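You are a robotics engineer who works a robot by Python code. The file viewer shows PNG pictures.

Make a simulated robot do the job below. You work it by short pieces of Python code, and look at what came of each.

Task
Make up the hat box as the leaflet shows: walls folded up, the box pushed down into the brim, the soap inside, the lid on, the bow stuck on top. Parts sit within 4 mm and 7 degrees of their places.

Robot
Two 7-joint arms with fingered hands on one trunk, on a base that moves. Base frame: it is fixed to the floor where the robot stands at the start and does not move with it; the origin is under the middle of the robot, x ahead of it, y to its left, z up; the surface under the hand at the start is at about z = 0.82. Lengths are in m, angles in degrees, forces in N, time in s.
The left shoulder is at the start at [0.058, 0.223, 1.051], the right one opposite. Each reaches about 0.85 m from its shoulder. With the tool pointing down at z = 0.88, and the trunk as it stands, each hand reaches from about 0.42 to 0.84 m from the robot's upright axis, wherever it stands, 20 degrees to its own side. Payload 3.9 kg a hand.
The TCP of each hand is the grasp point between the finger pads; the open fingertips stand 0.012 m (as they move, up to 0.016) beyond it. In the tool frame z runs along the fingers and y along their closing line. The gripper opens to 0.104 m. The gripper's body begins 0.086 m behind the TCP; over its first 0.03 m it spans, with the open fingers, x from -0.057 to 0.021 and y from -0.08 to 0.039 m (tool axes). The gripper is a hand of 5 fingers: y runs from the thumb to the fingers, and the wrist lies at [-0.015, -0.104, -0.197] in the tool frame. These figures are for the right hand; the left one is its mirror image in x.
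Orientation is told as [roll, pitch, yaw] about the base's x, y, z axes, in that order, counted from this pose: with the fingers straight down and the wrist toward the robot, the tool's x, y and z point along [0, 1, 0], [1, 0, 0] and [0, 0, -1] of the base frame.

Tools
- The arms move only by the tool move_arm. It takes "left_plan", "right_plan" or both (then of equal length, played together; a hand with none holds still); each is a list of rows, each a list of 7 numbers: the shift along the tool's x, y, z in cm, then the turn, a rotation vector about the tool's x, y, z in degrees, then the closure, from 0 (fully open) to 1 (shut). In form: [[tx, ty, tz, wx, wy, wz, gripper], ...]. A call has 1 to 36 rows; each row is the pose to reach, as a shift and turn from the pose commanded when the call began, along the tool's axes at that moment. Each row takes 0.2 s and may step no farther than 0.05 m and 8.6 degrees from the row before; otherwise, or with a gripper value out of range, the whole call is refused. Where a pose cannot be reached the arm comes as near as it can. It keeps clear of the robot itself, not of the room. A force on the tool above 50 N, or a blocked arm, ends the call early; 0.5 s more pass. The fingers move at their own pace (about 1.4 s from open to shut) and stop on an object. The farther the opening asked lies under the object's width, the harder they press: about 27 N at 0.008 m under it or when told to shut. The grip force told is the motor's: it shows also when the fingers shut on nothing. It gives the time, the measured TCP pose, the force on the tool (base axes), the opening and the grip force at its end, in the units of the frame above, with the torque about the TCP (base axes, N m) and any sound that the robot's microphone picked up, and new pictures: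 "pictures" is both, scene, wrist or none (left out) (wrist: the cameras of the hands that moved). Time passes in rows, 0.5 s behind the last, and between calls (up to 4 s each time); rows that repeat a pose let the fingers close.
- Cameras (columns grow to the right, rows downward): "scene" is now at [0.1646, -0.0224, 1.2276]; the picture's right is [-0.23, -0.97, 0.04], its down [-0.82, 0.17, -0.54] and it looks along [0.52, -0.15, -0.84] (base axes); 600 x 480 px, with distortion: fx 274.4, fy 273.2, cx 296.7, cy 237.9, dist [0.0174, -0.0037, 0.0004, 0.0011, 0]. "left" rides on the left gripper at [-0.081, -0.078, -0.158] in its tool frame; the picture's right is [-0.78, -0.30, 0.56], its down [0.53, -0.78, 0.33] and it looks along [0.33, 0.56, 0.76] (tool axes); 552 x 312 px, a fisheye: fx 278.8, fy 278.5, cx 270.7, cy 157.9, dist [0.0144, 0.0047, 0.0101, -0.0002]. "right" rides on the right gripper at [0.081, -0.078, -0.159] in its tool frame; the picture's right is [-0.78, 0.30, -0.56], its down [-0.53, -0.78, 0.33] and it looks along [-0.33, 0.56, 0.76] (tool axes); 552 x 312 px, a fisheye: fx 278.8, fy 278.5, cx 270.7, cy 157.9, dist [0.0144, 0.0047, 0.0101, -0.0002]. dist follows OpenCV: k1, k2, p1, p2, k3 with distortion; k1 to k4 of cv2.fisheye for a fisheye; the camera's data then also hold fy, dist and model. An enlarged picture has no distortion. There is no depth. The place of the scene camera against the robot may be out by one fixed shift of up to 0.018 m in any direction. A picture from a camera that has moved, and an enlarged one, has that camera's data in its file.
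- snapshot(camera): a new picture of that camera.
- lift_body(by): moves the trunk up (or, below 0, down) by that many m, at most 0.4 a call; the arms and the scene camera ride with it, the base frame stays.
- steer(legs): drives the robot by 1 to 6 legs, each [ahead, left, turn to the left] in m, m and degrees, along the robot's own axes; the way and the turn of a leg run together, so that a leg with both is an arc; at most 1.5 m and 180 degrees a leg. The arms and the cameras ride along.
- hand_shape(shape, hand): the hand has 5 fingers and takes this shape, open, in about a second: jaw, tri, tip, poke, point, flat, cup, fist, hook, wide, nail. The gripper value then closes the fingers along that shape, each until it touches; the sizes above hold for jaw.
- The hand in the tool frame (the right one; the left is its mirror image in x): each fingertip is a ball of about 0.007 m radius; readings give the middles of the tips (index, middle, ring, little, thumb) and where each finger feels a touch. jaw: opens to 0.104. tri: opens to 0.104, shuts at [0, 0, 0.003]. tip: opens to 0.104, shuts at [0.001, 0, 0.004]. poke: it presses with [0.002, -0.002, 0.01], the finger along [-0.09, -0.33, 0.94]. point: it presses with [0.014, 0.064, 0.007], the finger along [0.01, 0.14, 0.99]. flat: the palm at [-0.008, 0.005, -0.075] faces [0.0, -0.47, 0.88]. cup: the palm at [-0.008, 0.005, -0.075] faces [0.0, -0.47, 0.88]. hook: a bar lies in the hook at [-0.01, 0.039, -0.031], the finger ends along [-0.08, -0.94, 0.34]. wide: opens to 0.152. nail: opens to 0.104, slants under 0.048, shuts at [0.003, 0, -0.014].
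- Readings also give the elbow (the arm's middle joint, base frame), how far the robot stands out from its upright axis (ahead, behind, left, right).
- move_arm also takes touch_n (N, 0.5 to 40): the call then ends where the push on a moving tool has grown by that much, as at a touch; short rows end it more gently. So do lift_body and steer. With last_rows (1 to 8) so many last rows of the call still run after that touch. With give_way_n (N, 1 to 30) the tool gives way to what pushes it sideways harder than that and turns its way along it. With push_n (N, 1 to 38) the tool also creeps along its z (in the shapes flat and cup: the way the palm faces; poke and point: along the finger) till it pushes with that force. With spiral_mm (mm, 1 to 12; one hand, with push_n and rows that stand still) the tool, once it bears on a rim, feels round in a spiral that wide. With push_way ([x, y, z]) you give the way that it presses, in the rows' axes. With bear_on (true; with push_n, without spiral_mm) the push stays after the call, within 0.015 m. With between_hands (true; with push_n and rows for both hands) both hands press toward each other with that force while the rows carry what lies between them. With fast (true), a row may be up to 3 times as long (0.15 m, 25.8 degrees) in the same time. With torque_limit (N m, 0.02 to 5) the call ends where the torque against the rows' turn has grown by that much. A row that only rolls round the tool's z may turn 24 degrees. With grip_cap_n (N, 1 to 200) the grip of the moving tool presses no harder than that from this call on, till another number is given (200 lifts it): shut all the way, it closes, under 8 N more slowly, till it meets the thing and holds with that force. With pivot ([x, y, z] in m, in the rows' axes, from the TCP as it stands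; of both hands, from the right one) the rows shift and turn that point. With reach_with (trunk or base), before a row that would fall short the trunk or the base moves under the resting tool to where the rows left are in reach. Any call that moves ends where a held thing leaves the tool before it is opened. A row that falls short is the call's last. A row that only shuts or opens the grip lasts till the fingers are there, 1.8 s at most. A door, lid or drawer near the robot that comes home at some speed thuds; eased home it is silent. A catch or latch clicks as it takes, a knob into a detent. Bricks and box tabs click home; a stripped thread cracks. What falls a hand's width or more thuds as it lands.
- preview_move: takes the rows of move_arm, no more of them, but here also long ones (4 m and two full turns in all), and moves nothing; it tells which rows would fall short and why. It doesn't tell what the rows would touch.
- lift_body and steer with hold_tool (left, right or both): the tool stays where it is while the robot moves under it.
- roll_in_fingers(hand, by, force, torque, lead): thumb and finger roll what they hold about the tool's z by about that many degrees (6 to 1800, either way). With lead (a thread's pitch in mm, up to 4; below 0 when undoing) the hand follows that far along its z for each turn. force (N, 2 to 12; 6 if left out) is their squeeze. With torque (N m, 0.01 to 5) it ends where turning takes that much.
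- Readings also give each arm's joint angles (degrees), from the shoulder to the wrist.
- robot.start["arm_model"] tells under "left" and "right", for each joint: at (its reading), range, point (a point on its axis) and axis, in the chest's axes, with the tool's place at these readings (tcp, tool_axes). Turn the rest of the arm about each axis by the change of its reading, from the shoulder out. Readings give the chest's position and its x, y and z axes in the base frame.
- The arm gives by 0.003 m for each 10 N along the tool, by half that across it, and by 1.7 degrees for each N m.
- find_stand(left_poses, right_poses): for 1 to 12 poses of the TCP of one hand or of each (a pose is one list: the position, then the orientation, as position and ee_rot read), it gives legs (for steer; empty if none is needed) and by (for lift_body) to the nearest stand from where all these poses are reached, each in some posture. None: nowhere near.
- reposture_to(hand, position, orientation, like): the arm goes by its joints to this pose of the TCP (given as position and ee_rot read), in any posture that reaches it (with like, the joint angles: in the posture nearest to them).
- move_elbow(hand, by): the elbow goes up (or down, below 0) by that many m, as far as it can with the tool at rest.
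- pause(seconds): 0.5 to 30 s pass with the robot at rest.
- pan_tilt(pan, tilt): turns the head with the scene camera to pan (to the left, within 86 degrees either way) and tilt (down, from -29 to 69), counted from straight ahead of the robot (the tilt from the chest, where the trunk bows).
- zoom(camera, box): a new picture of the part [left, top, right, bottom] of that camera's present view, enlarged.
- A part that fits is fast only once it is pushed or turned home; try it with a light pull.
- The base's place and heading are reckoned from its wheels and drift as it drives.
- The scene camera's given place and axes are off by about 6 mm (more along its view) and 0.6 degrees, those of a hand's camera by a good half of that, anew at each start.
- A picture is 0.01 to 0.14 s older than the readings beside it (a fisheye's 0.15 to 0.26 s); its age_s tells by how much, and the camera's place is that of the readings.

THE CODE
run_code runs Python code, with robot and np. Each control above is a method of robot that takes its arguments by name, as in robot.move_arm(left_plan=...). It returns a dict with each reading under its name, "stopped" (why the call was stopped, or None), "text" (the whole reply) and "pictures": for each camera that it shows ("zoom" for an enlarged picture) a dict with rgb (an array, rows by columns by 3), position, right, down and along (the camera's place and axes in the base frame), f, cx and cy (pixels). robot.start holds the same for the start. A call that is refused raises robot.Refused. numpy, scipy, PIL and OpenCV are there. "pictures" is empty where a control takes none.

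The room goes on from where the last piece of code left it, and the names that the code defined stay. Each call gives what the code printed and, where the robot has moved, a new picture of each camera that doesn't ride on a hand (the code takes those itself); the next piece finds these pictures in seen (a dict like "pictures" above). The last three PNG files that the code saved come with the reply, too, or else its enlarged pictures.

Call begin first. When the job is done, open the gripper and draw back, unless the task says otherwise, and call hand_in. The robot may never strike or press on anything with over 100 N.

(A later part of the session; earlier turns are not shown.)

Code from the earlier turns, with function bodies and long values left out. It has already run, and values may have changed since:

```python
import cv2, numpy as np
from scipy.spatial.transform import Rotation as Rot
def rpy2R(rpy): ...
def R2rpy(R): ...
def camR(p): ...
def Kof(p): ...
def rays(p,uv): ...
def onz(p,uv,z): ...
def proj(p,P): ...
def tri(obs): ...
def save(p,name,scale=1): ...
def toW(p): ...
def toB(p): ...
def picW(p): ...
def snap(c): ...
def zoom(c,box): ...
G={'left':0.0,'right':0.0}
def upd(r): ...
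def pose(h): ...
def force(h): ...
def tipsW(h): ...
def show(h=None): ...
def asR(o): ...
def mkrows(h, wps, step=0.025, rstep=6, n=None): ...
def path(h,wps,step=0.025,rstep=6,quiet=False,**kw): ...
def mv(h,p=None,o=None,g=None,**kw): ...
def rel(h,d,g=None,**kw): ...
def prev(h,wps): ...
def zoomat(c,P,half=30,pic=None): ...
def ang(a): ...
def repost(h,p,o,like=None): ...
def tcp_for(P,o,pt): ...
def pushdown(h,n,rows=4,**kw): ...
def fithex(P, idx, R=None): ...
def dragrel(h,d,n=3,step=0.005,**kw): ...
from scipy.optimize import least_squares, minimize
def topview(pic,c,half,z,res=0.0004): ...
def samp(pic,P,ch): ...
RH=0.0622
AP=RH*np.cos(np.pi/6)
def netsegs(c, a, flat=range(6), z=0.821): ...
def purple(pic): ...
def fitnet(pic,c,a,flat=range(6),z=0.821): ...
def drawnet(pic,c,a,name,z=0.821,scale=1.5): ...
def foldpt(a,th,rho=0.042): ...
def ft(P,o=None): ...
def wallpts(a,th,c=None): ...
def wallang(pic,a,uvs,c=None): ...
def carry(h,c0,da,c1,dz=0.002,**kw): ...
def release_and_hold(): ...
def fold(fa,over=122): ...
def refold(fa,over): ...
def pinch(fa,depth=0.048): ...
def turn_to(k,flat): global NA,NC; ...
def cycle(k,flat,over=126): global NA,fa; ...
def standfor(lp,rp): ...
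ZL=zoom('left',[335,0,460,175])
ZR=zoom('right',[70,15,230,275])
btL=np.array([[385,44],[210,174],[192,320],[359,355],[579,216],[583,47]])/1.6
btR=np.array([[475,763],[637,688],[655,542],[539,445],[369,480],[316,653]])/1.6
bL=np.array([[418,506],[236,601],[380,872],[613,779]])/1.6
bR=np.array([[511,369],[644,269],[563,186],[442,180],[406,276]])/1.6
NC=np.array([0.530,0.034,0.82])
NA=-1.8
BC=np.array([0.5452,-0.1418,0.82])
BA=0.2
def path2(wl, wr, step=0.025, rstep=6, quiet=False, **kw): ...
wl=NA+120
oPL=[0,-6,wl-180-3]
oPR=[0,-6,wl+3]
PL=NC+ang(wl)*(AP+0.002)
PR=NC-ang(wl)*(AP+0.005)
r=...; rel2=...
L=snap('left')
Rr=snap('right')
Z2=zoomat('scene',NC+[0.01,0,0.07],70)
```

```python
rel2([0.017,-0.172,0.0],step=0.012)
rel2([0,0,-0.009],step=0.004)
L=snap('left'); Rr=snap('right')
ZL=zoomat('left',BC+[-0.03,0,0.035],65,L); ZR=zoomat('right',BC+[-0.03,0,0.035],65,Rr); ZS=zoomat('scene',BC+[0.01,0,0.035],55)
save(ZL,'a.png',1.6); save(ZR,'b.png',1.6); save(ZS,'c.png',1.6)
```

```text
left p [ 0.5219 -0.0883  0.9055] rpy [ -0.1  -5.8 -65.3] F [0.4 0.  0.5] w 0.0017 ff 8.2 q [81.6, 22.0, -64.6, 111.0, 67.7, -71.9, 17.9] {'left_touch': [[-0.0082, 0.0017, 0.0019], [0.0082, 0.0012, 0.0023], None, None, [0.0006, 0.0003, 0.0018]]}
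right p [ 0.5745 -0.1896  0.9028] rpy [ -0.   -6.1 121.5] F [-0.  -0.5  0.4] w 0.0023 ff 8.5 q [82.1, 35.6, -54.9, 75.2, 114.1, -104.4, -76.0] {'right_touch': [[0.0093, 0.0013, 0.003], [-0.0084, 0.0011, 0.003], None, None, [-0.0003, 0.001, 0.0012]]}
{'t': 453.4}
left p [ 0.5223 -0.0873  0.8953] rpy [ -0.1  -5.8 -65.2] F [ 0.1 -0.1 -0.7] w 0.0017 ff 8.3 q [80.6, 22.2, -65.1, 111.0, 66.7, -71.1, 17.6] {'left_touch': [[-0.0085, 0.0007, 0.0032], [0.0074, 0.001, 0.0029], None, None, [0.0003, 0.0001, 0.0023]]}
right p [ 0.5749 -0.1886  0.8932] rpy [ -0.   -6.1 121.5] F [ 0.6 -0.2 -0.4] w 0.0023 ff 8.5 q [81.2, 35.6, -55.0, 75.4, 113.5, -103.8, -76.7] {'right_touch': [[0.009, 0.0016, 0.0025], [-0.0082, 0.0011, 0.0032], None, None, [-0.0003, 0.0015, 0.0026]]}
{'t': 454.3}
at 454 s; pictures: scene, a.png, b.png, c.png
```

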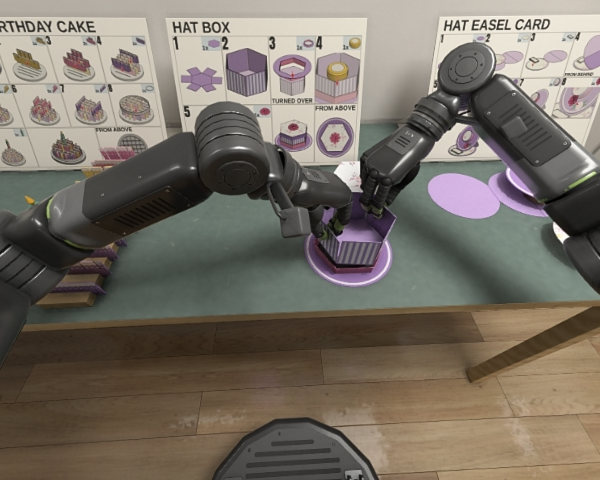

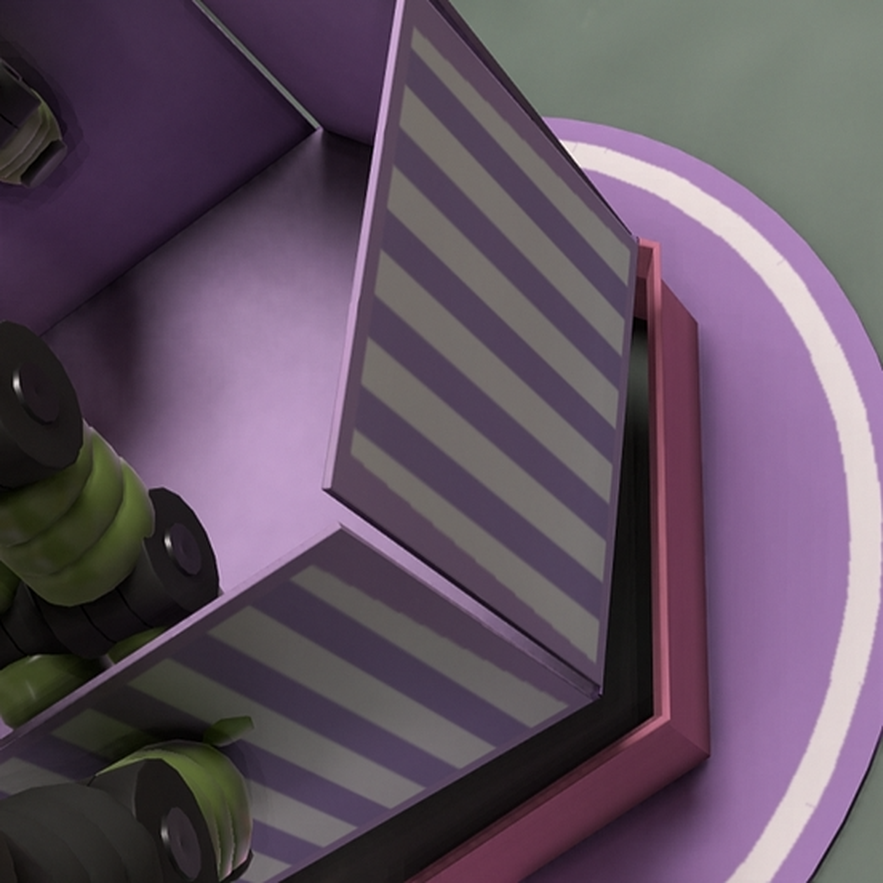

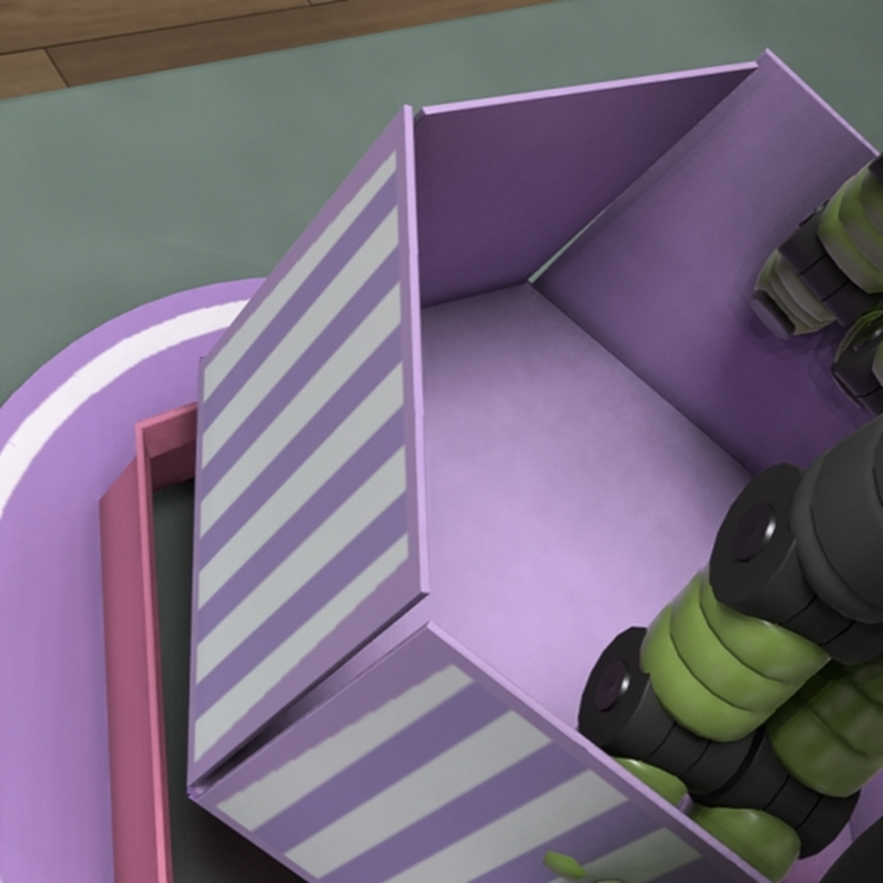

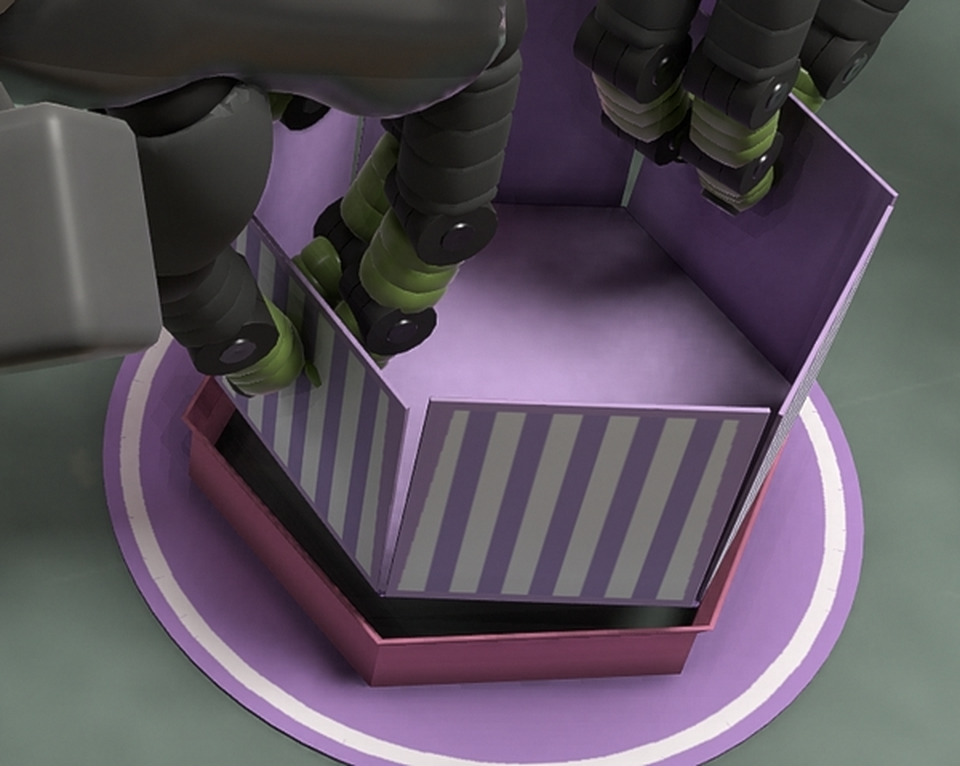

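```python
def relfit(views,zc=0.841,Rc=0.0678,Rb=RH,zb=0.85):
    # views: list of (pic, {angle:uv box}, {angle:uv collar}); camera shifts free (with prior), collar fixed at BC,BA
    def res(x):
        out=[]; Rm=Rot.from_rotvec(np.radians(x[3:6])).as_matrix()
        for i,(pic,vb,vc) in enumerate(views):
            sh=x[6+3*i:9+3*i]
            for a_,uv in vb.items(): out+=list(proj(pic,BC*[1,1,0]+x[:3]+Rm@(Rb*ang(a_+BA))+sh)[0]-np.array(uv))
            for a_,uv in vc.items(): out+=list(proj(pic,BC*[1,1,0]+[0,0,zc]+Rc*ang(a_+BA)+sh)[0]-np.array(uv))
            out+=list(sh/(0.003 if i<2 else 0.02))
        return np.array(out)
    x0=np.zeros(6+3*len(views)); x0[2]=zb
    s=least_squares(res,x0); print('off',s.x[:3],'rot',s.x[3:6].round(1),'shifts',s.x[6:],'rms',np.sqrt(np.mean(s.fun**2))); return s.x
sc=lambda d,k=1.6:{a_:np.array(v)/k for a_,v in d.items()}
x=relfit([(ZL,sc({270:(319,129),210:(638,238),150:(599,695)}),sc({210:(660,242),150:(669,720)})),
 (ZR,sc({210:(202,360),270:(190,795),90:(529,282)}),sc({210:(137,424)})),
 (ZS,sc({150:(383,594),210:(697,607),330:(625,207),270:(791,385)}),sc({150:(378,643),210:(711,629),90:(183,417)}))])
```

```text
off [-0.0079  0.0022  0.8612] rot [13.8 -7.6  2.2] shifts [-0.004   0.0106  0.0154 -0.032   0.0634 -0.099   0.0123 -0.0044  0.0044] rms 23.013603872014603
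at 454 s; pictures: none, as the robot has not moved
```

```python
x=relfit([(ZL,sc({270:(319,129),210:(638,238),150:(599,695)}),sc({210:(660,242),150:(669,720)})),
 (ZR,sc({210:(202,360),270:(190,795),150:(529,282)}),sc({210:(137,424)})),
 (ZS,sc({150:(383,594),210:(697,607),330:(625,207),270:(791,385)}),sc({150:(378,643),210:(711,629),90:(183,417)}))])
```

```text
off [-0.0039 -0.0009  0.8531] rot [ 0.9 -0.  -4.6] shifts [-0.      0.004   0.0027  0.0024  0.0018 -0.0027  0.0142 -0.0043  0.0015] rms 1.784047264774006
at 454 s; pictures: none, as the robot has not moved
```

```python
def rigid2(c,da,d,n=3,**kw):
    Rz=Rot.from_euler('z',da,degrees=True).as_matrix(); w=[]
    for h in ('left','right'):
        p,R=pose(h); w.append([(c+Rz@(p-c)+np.array(d),Rz@R,None,n)])
    return path2(w[0],w[1],**kw)
rigid2(BC+[-0.004,-0.001,0],4.6,[0.004,0.001,-0.008],n=4)
def look3(P=None,hl=65,hs=55):
    global ZL,ZR,ZS
    P=BC+[-0.03,0,0.03] if P is None else P
    ZL=zoomat('left',P,hl); ZR=zoomat('right',P,hl); ZS=zoomat('scene',BC+[0.01,0,0.03],hs)
    save(ZL,'a.png',1.6); save(ZR,'b.png',1.6); save(ZS,'c.png',1.6)
look3()
```

```text
left p [ 0.52   -0.088   0.8876] rpy [ -0.3  -6.  -60.4] F [ 0.6  0.  -0.9] w 0.0017 ff 8.3 q [79.5, 22.0, -66.1, 112.8, 61.6, -72.0, 24.2] {'left_touch': [[-0.008, 0.0012, 0.0026], [0.0078, 0.0006, 0.0023], None, None, [0.0001, 0.0006, 0.002]]}
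right p [ 0.5816 -0.1863  0.8846] rpy [  0.1  -6.  125.8] F [ 0.7  0.2 -0.2] w 0.0023 ff 7.7 q [81.8, 32.8, -55.9, 71.0, 112.5, -106.5, -81.8] {'right_touch': [[0.0091, 0.0018, 0.0032], [-0.0083, 0.0008, 0.0021], None, None, [0.0001, 0.001, 0.0024]]}
{'t': 455.5}
at 456 s; pictures: scene, a.png, b.png, c.png
```

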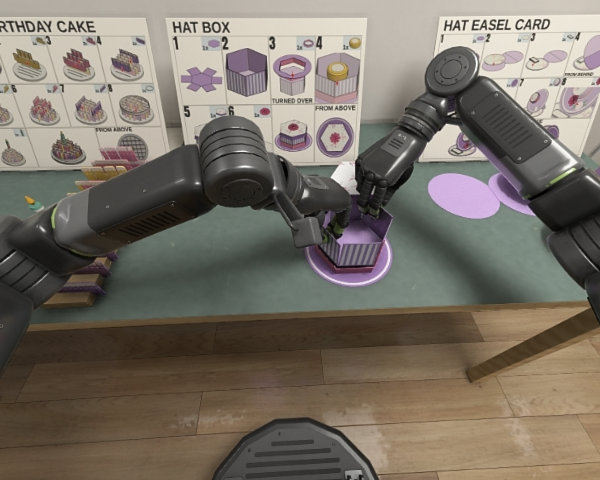

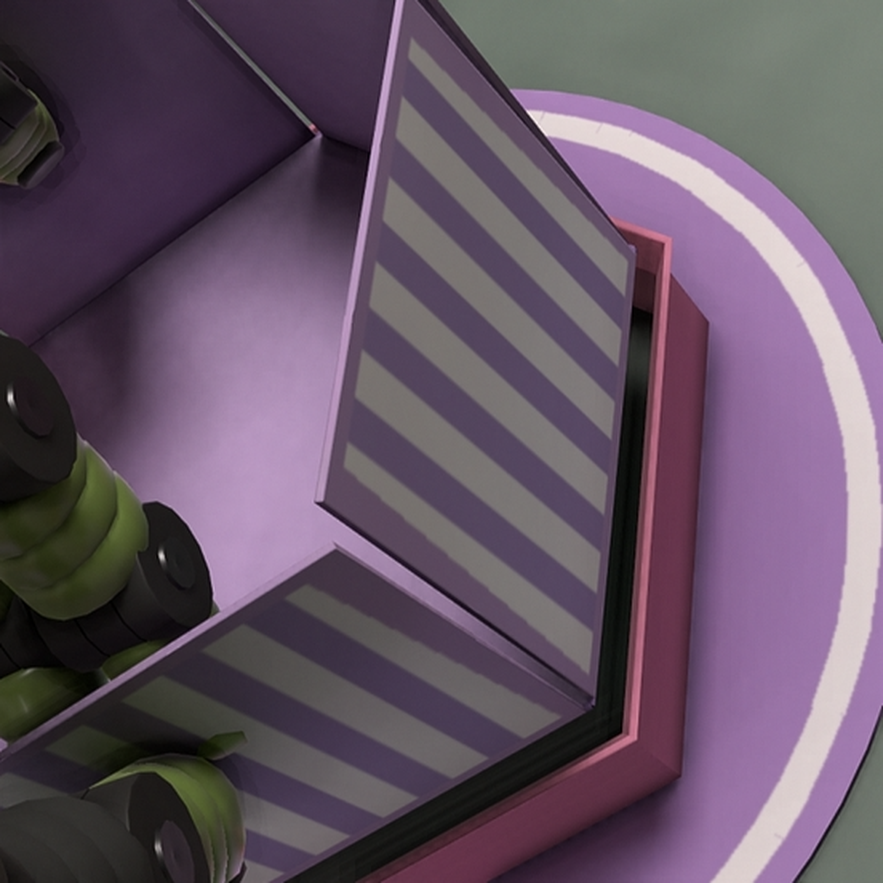

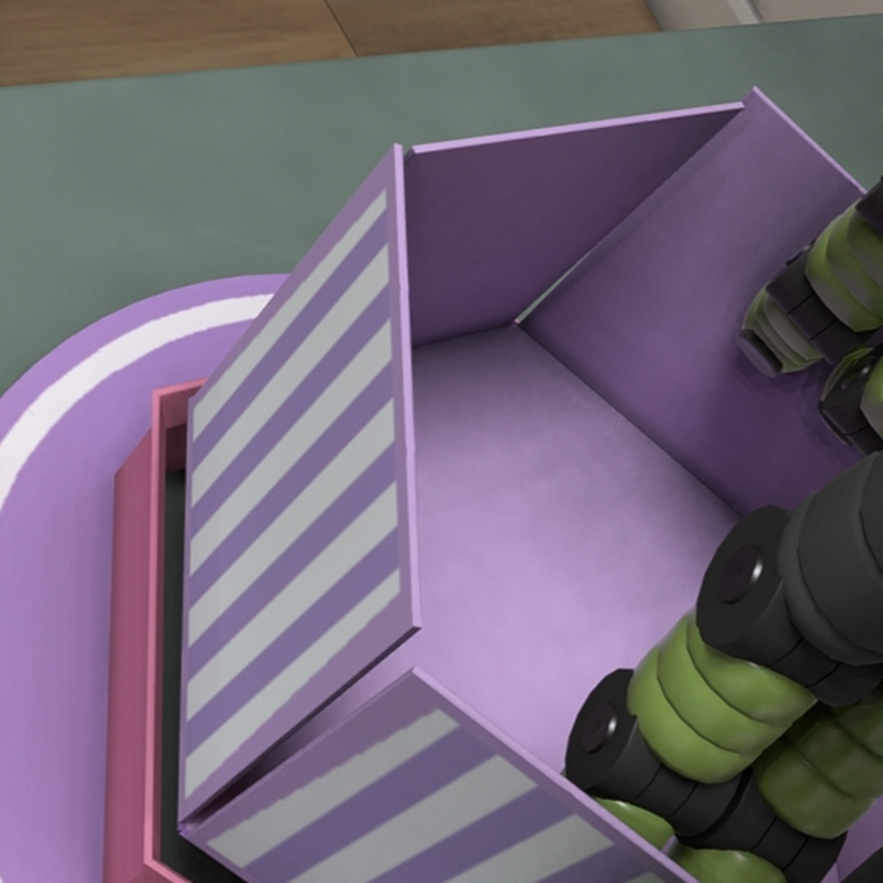

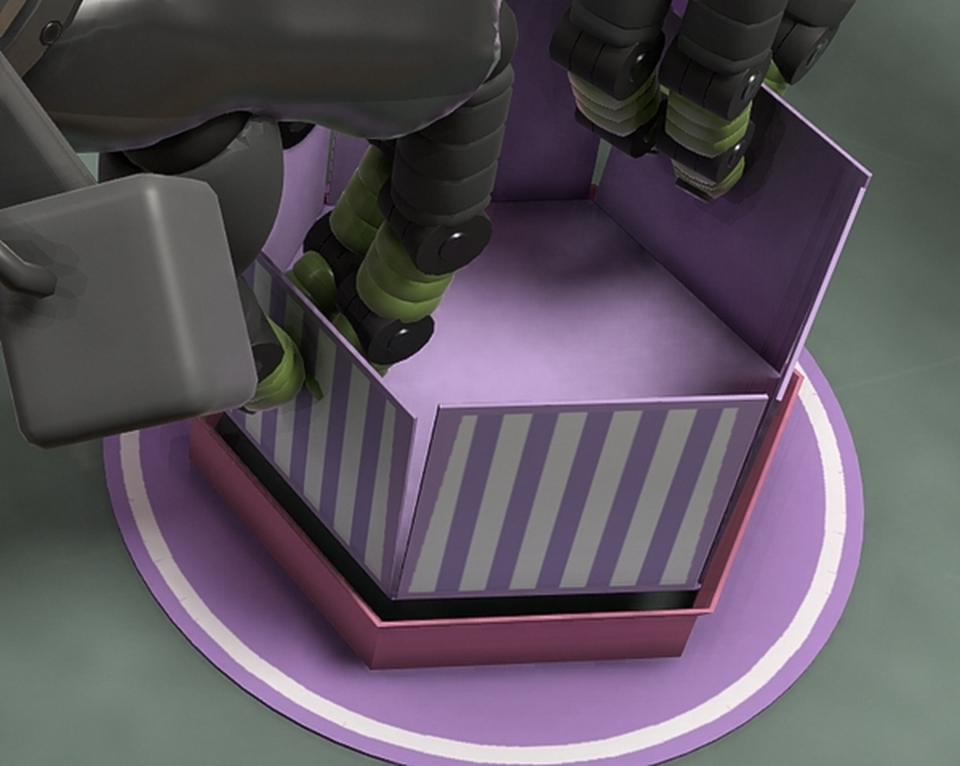

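```python
u=ang(120)
pl,pr=pose('left')[0],pose('right')[0]
r=path2([(pl-0.002*u+[0,0,-0.013],None,None)],[(pr+0.002*u+[0,0,-0.013],None,None)],step=0.0015,touch_n=4)
look3()
```

```text
left p [ 0.523  -0.09    0.8739] rpy [ -0.3  -6.  -60.4] F [-0.5 -0.1  0.3] w 0.0016 ff 8.0 q [78.2, 21.9, -66.9, 112.1, 60.3, -70.8, 23.6] {'left_touch': [[-0.0082, 0.0007, 0.003], [0.0083, 0.0013, 0.0033], None, None, [-0.0002, -0.0009, 0.0037]]}
right p [ 0.5811 -0.1836  0.8735] rpy [ -0.1  -5.9 125.7] F [-0.2  0.6 -0.1] w 0.0023 ff 7.8 q [80.4, 32.8, -56.1, 71.3, 111.7, -105.5, -82.5] {'right_touch': [[0.0093, 0.0023, 0.0035], [-0.0082, 0.0018, 0.0027], None, None, [-0.0007, 0.0007, 0.0026]]}
{'t': 457.8}
at 458 s; pictures: scene, a.png, b.png, c.png
```

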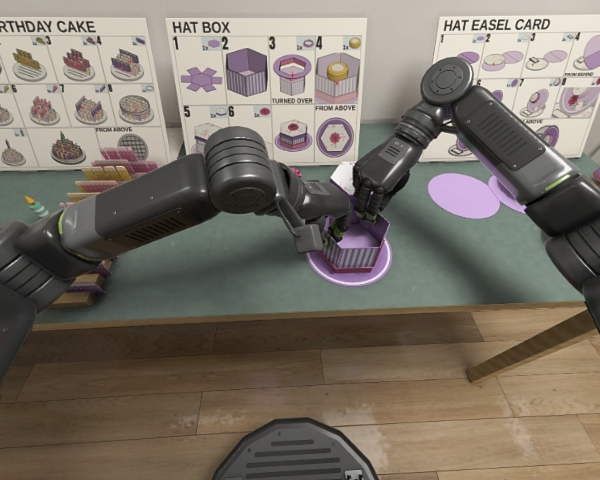

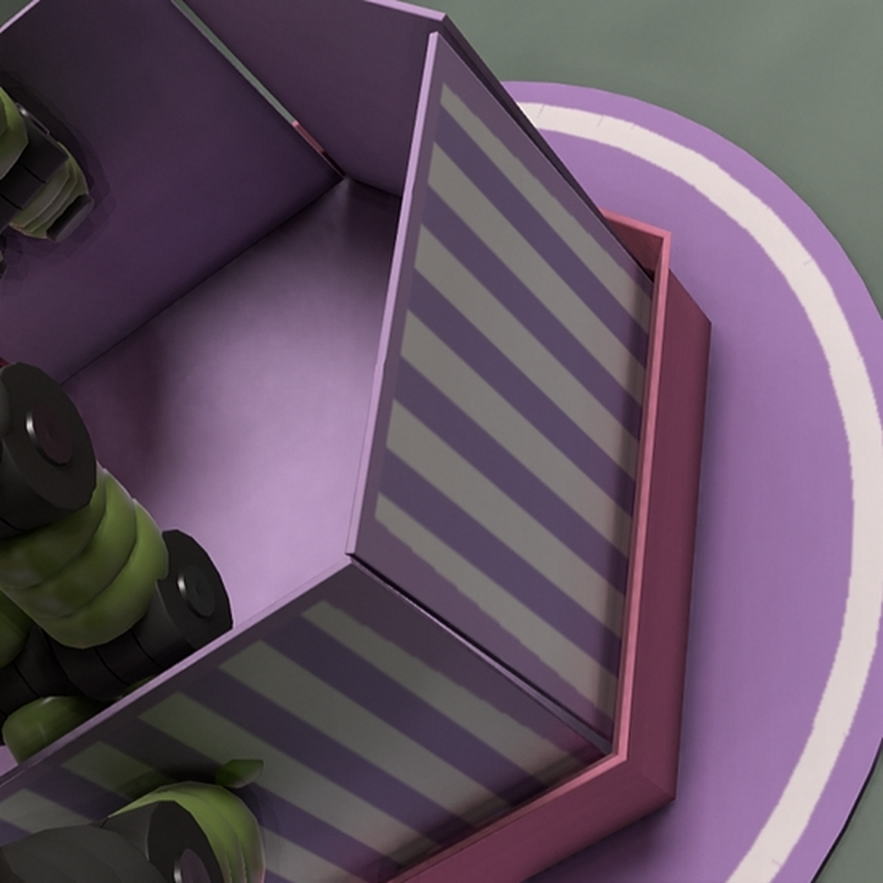

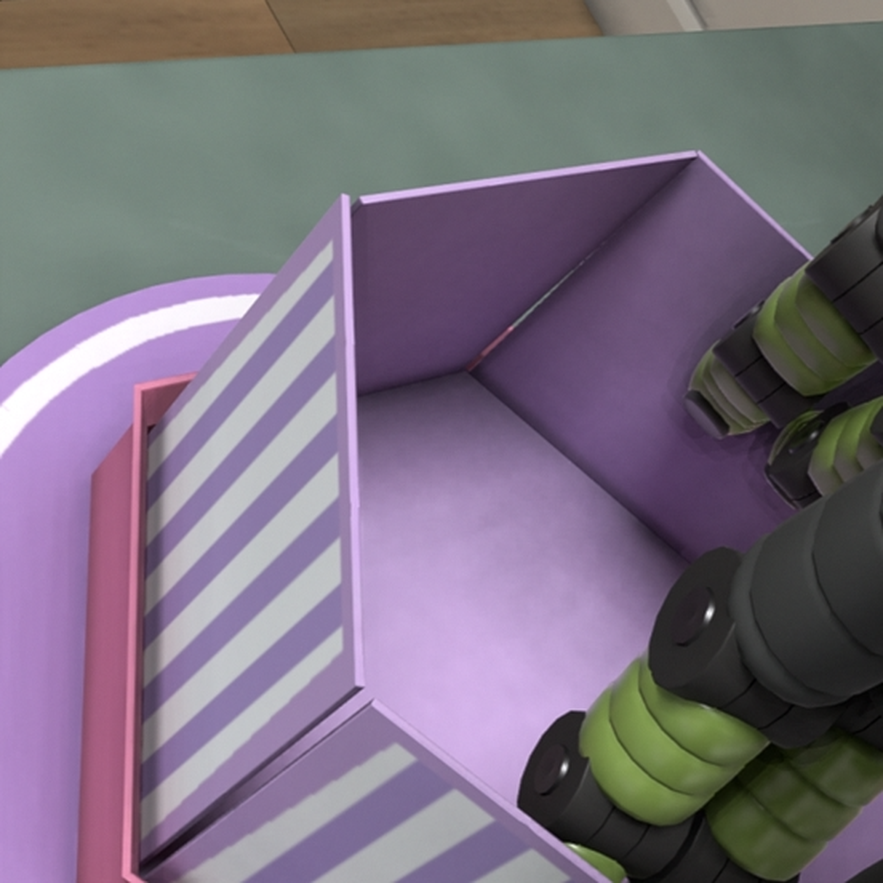

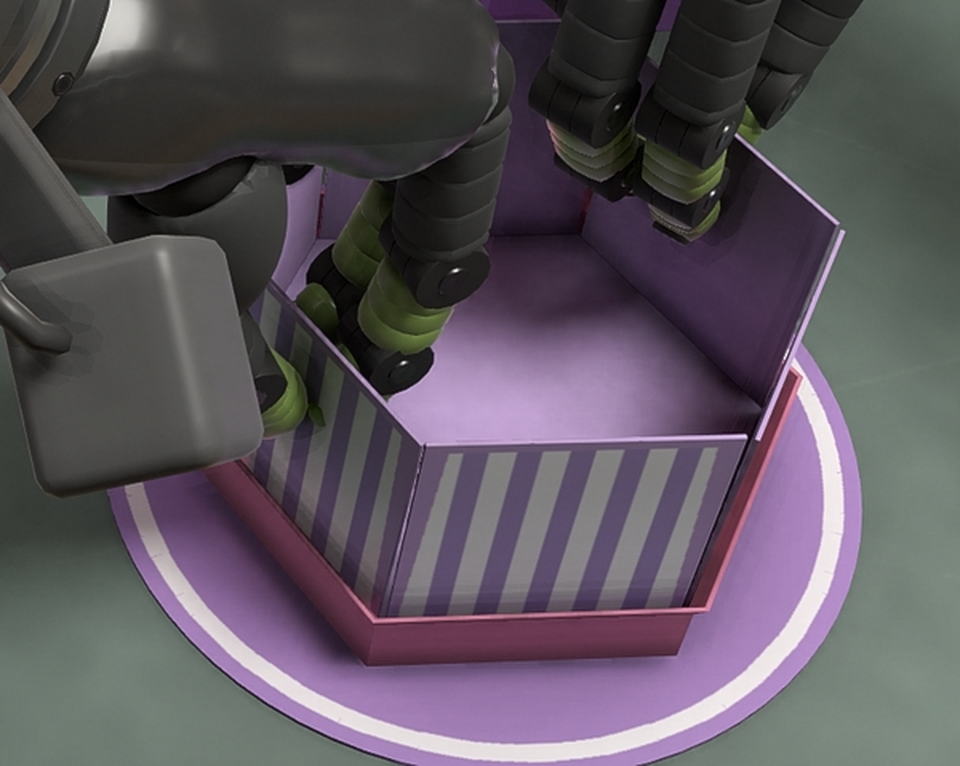

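```python
pl,pr=pose('left')[0],pose('right')[0]
r=path2([(pl+[0,0,-0.014],None,None)],[(pr+[0,0,-0.014],None,None)],step=0.0012,touch_n=6)
look3()
```

```text
left p [ 0.523  -0.0901  0.8611] rpy [ -0.2  -6.  -60.3] F [-0.1  0.3  3. ] w 0.0019 ff 8.3 q [76.6, 22.4, -67.6, 112.2, 58.8, -69.6, 23.2] {'left_touch': [[-0.007, 0.0007, 0.0031], [0.0092, 0.0008, 0.0023], None, None, [-0.0008, 0.0001, 0.002]]}
right p [ 0.5812 -0.1842  0.8622] rpy [ -0.2  -6.  125.7] F [ 0.2 -0.1  4.2] w 0.0013 ff 8.0 q [79.2, 32.8, -56.2, 71.2, 110.9, -104.8, -83.6] {'right_touch': [[0.0089, 0.003, 0.0029], [-0.0092, 0.0, 0.0038], None, None, [0.0005, -0.0004, 0.0029]]}
{'t': 460.5}
at 460 s; pictures: scene, a.png, b.png, c.png
```

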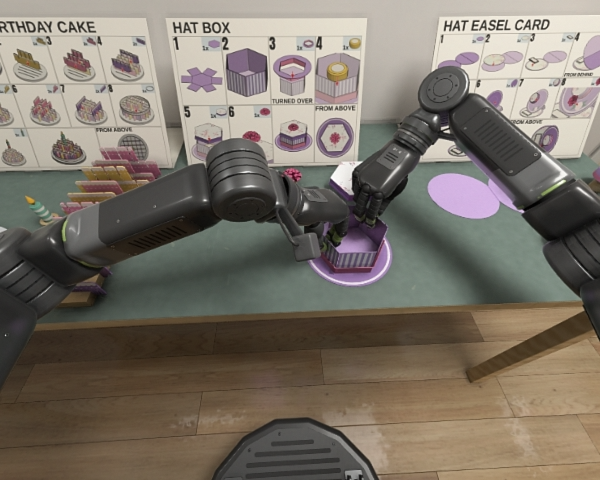

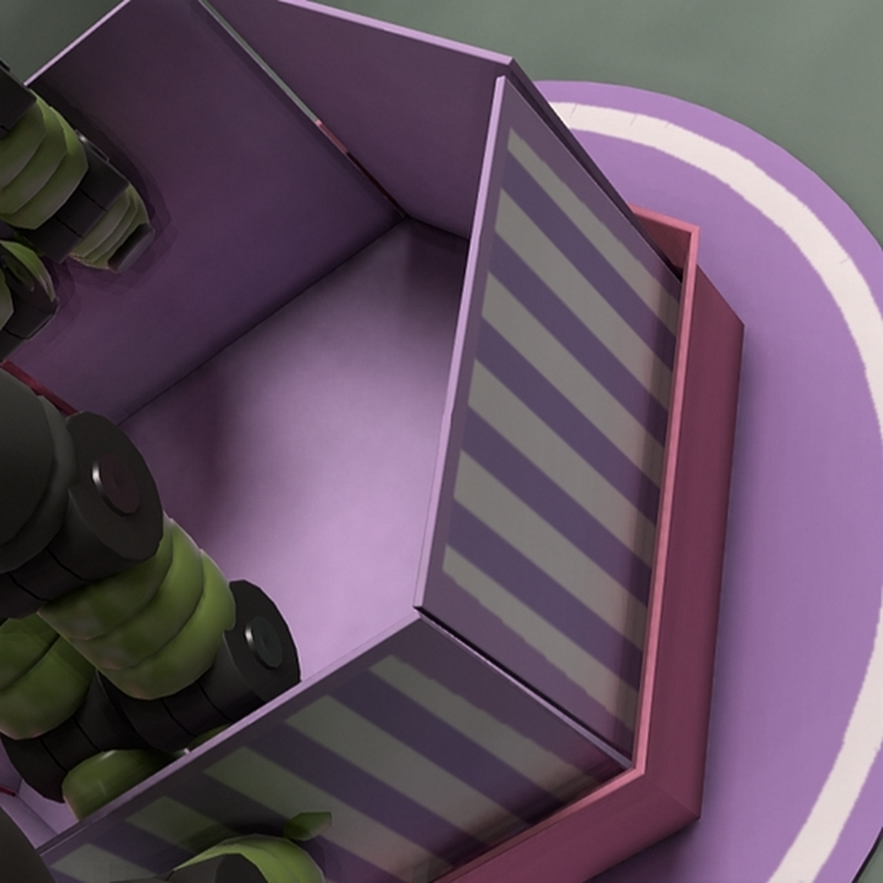

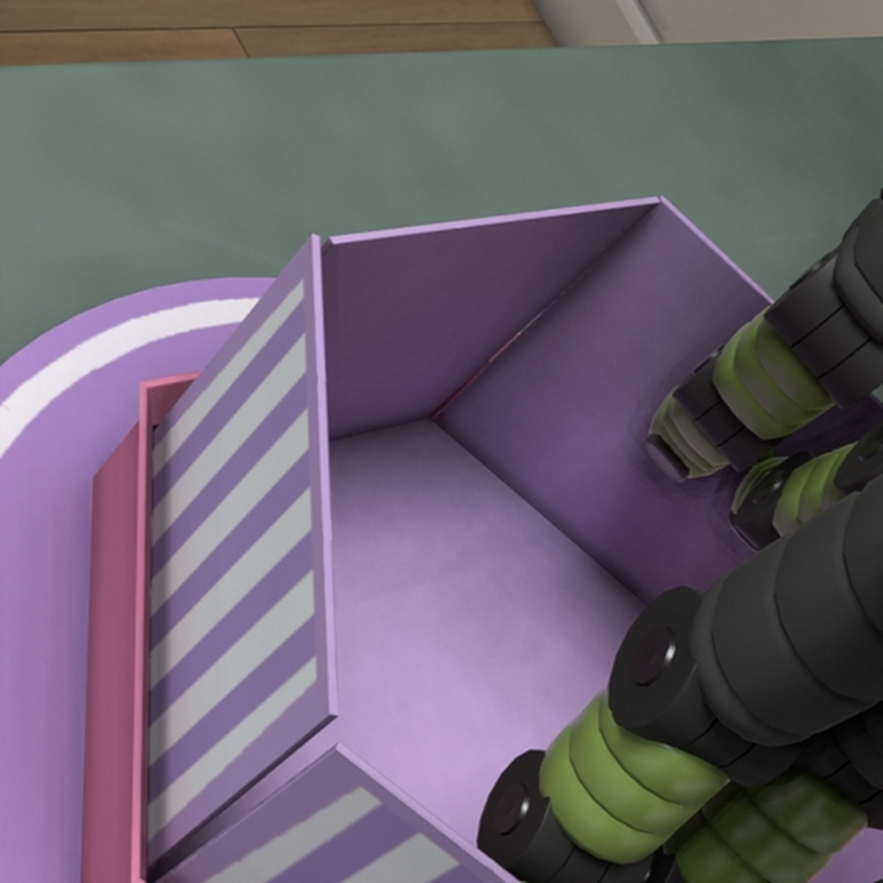

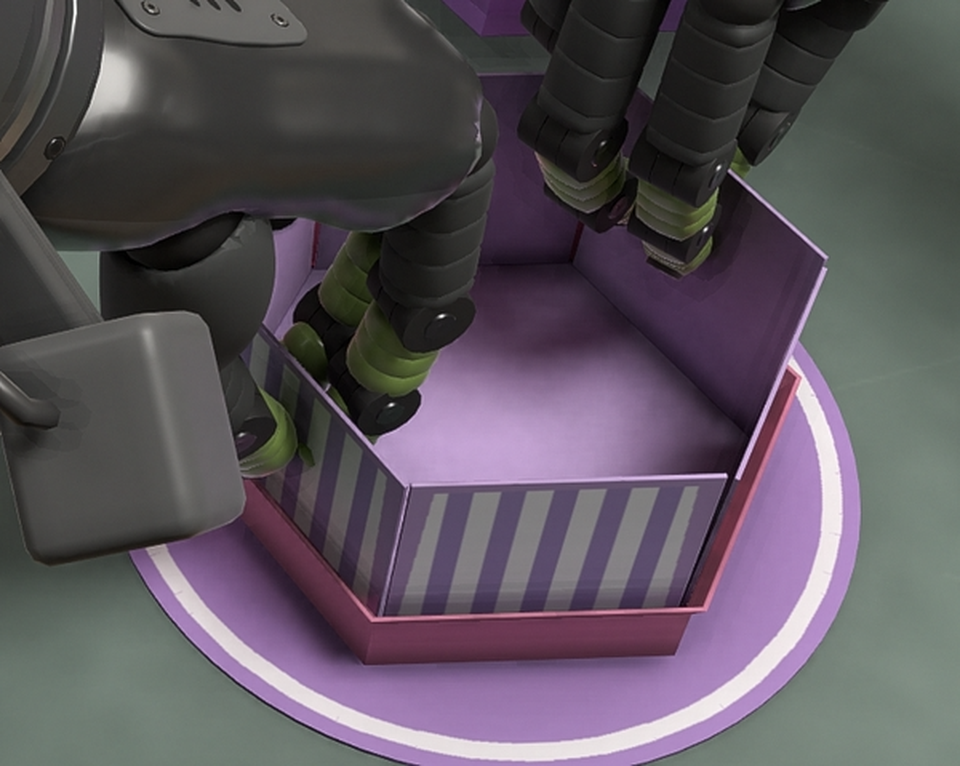

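```python
pl,pr=pose('left')[0],pose('right')[0]
r=path2([(pl+[0,0,-0.0015],None,None,3)],[(pr+[0,0,-0.0015],None,None,3)],step=0.001,touch_n=5)
w=[(None,None,0.88),(None,None,0.78,4)]
path2(w,w,quiet=True)
rel2([0,0,0.05],step=0.008,quiet=True)
path2([([0.53,0.0,0.98],[0,10,-50],0.7)],[([0.56,-0.28,0.98],[0,10,70],0.7)])
ZL=zoomat('left',BC+[0,0,0.03],85); ZR=zoomat('right',BC+[0,0,0.03],85); ZS=zoomat('scene',BC+[0.01,0,0.03],55)
save(ZL,'a.png',1.6); save(ZR,'b.png',1.6); save(ZS,'c.png',1.6)
```

```text
left p [ 0.523  -0.0902  0.8606] rpy [ -0.2  -6.2 -60.6] F [ 0.2 -0.6  5.5] w 0.0024 ff 7.9 q [76.5, 22.4, -67.7, 112.2, 58.7, -69.4, 23.1] {'left_touch': [[-0.0086, 0.0004, 0.0033], [0.0088, 0.0008, 0.0034], None, None, [0.0005, -0.0005, 0.0022]]}
right p [ 0.5813 -0.1847  0.8591] rpy [ -0.2  -6.1 125.8] F [0.1 0.2 8.2] w 0.0017 ff 8.1 q [79.1, 32.8, -56.2, 71.0, 110.9, -104.8, -83.8] {'right_touch': [[0.009, 0.0018, 0.0028], [-0.009, 0.0011, 0.0028], None, None, [-0.0018, -0.0002, 0.0035]]}
{'t': 461.5}
left p [0.529  0.0007 0.9801] rpy [  0.2   9.7 -50. ] F [-0.3 -0.4 -0.1] w 0.0301 ff 0.0 q [94.3, 24.7, -59.6, 106.4, 80.1, -94.8, 27.6] {}
right p [ 0.5612 -0.2799  0.9806] rpy [ 0.3 10.3 70.2] F [-0.3 -0.4 -0.1] w 0.0304 ff 0.0 q [93.4, 54.9, -57.8, 95.5, 102.7, -94.4, -27.0] {}
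{'t': 469.2}
at 469 s; pictures: scene, a.png, b.png, c.png
```

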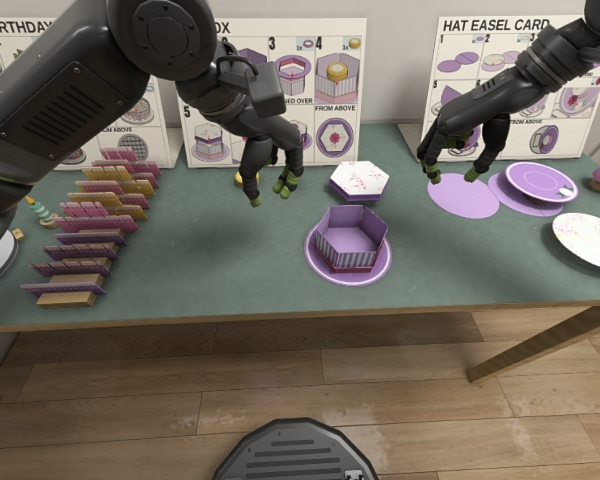

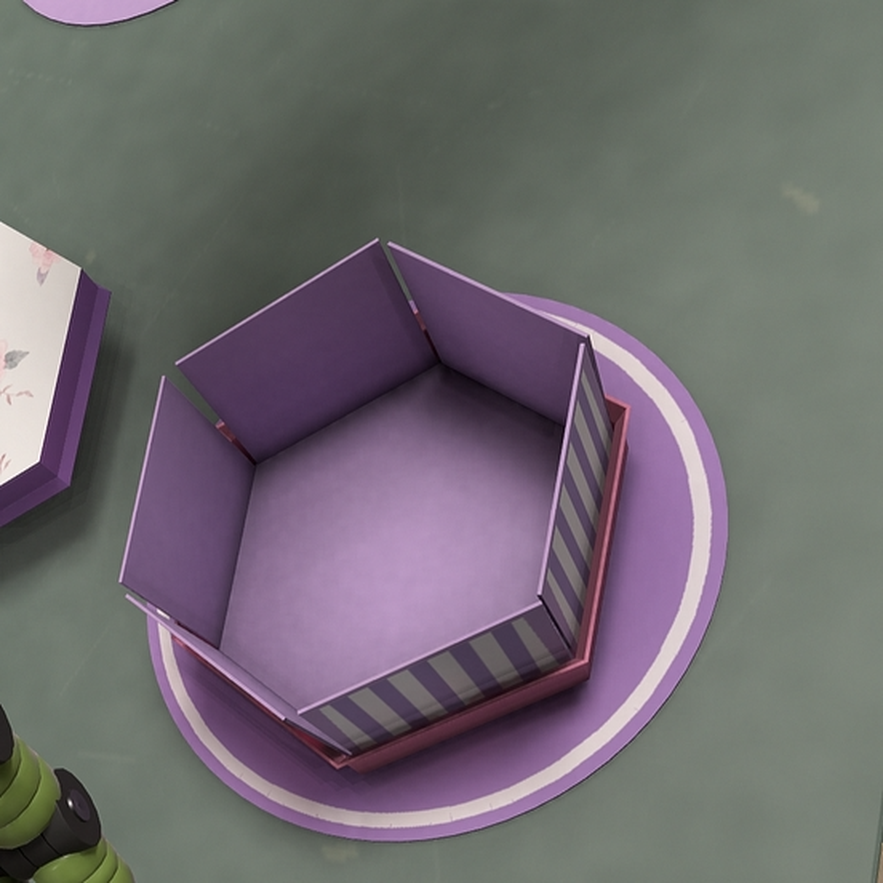

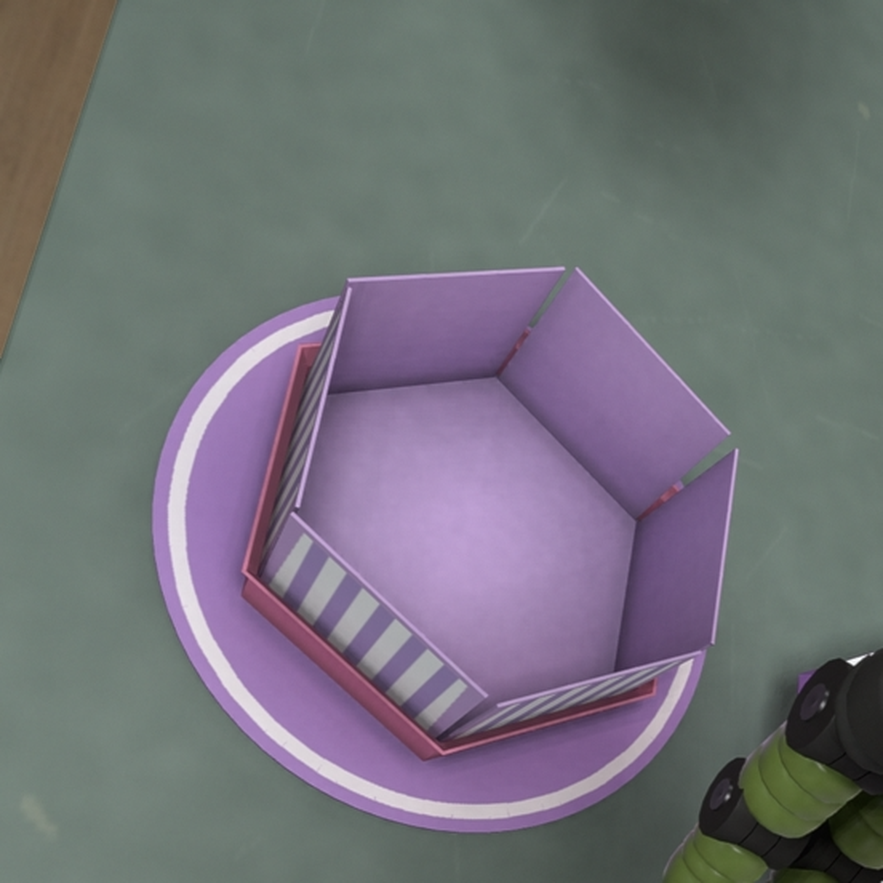

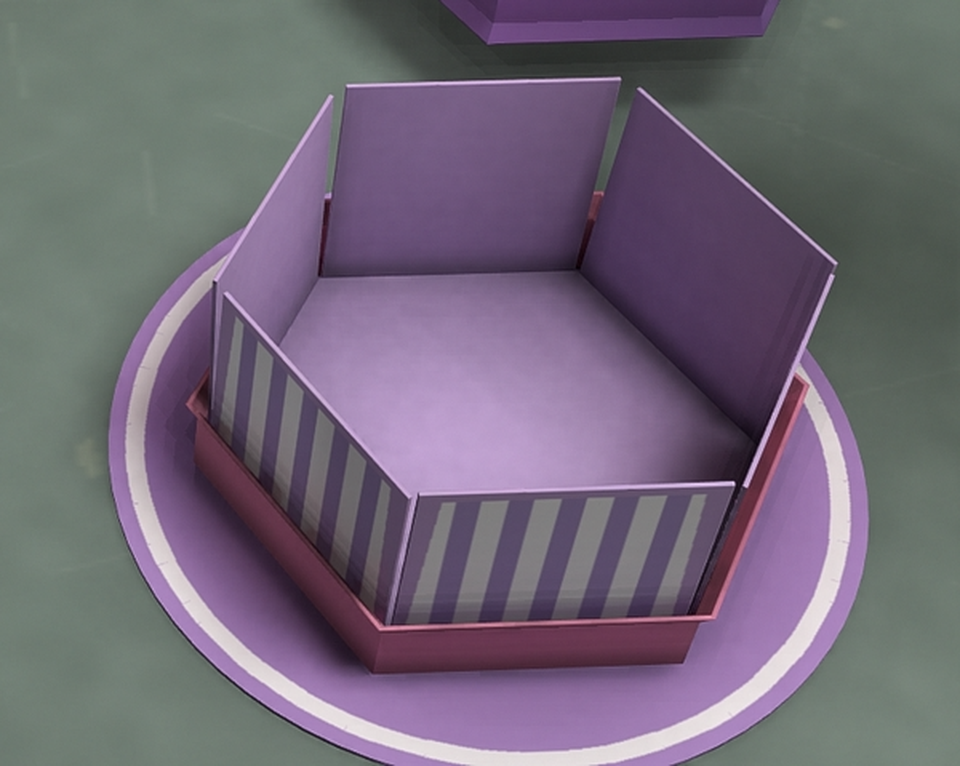

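```python
k=1.6
fl_={330:((255,463),(617,672),(579,269)),30:((220,648),(637,519),(319,277))}
for a_,(l,r_,s_) in fl_.items(): print(a_,tri([(ZL,np.array(l)/k),(ZR,np.array(r_)/k)]))
print('floorL',fithex(onz(ZL,np.array([[441,363],[255,463],[220,648]])/k,0.821),[0,1,2]))
print('floorR',fithex(onz(ZR,np.array([[637,519],[499,377],[328,394]])/k,0.821),[2,3,4]))
tops={300:[((377,240),(498,706)),((176,364),(703,652))],0:[((163,377),(713,644)),((121,582),(736,450))],60:[((126,596),(729,433)),((286,719),(577,268))],120:[((298,713),(565,269)),((540,601),(348,280))],180:[((540,596),(349,289)),((582,344),(297,508))],240:[((588,338),(293,514)),((389,243),(487,696))]}
for a_,v in tops.items():
    X=[tri([(ZL,np.array(l)/k),(ZR,np.array(r_)/k)]) for l,r_ in v]; m=(X[0][0]+X[1][0])/2
    print(a_,m,'r',round(float((m-BC)@ang(a_)),4),'lat',round(float((m-BC)@ang(a_+90)),4),'w',round(float(np.linalg.norm(X[0][0]-X[1][0])),4),X[0][1],X[1][1])
for a_,(l,r_) in {210:((629,408),(242,572)),150:((588,661),(300,346))}.items(): print(a_,tri([(ZL,np.array(l)/k),(ZR,np.array(r_)/k)]))
ZS2=zoomat('scene',[0.73,-0.19,0.86],45); save(ZS2,'c.png',1.6)
ZL2=zoomat('left',[0.715,-0.19,0.86],60); save(ZL2,'a.png',1.6)
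ZS3=zoomat('scene',[0.76,0.01,0.84],50); save(ZS3,'b.png',1.6)
```

```text
330 (array([ 0.5992, -0.169 ,  0.8228]), [0.0, 0.0])
30 (array([ 0.6038, -0.1104,  0.8116]), [0.0005, 0.0005])
floorL (array([ 0.5461, -0.1382]), np.float64(-90.47486060810438), np.float64(0.0618883586841397), np.float64(0.0006600078837755239))
floorR (array([ 0.5483, -0.1421]), np.float64(-91.8876009672808), np.float64(0.056705615988139585), np.float64(0.0021241259762562682))
300 [ 0.5769 -0.1913  0.8735] r 0.0587 lat 0.0027 w 0.062 [0.0007, 0.0007] [0.0009, 0.0009]
0 [ 0.6077 -0.1419  0.8717] r 0.0625 lat -0.0001 w 0.0615 [0.0012, 0.0012] [0.0012, 0.0012]
60 [ 0.5788 -0.0914  0.8707] r 0.0604 lat -0.0039 w 0.0616 [0.0013, 0.0013] [0.0002, 0.0002]
120 [ 0.5219 -0.0932  0.871 ] r 0.0537 lat -0.0041 w 0.0626 [0.0003, 0.0003] [0.0001, 0.0001]
180 [ 0.495  -0.1413  0.8721] r 0.0502 lat -0.0005 w 0.0619 [0.0003, 0.0003] [0.0001, 0.0001]
240 [ 0.5202 -0.1894  0.8737] r 0.0537 lat 0.0021 w 0.061 [0.0003, 0.0003] [0.0005, 0.0005]
210 (array([ 0.4889, -0.1757,  0.8335]), [0.0002, 0.0002])
150 (array([ 0.4898, -0.1067,  0.8317]), [0.0007, 0.0007])
at 469 s; pictures: c.png, a.png, b.png
```

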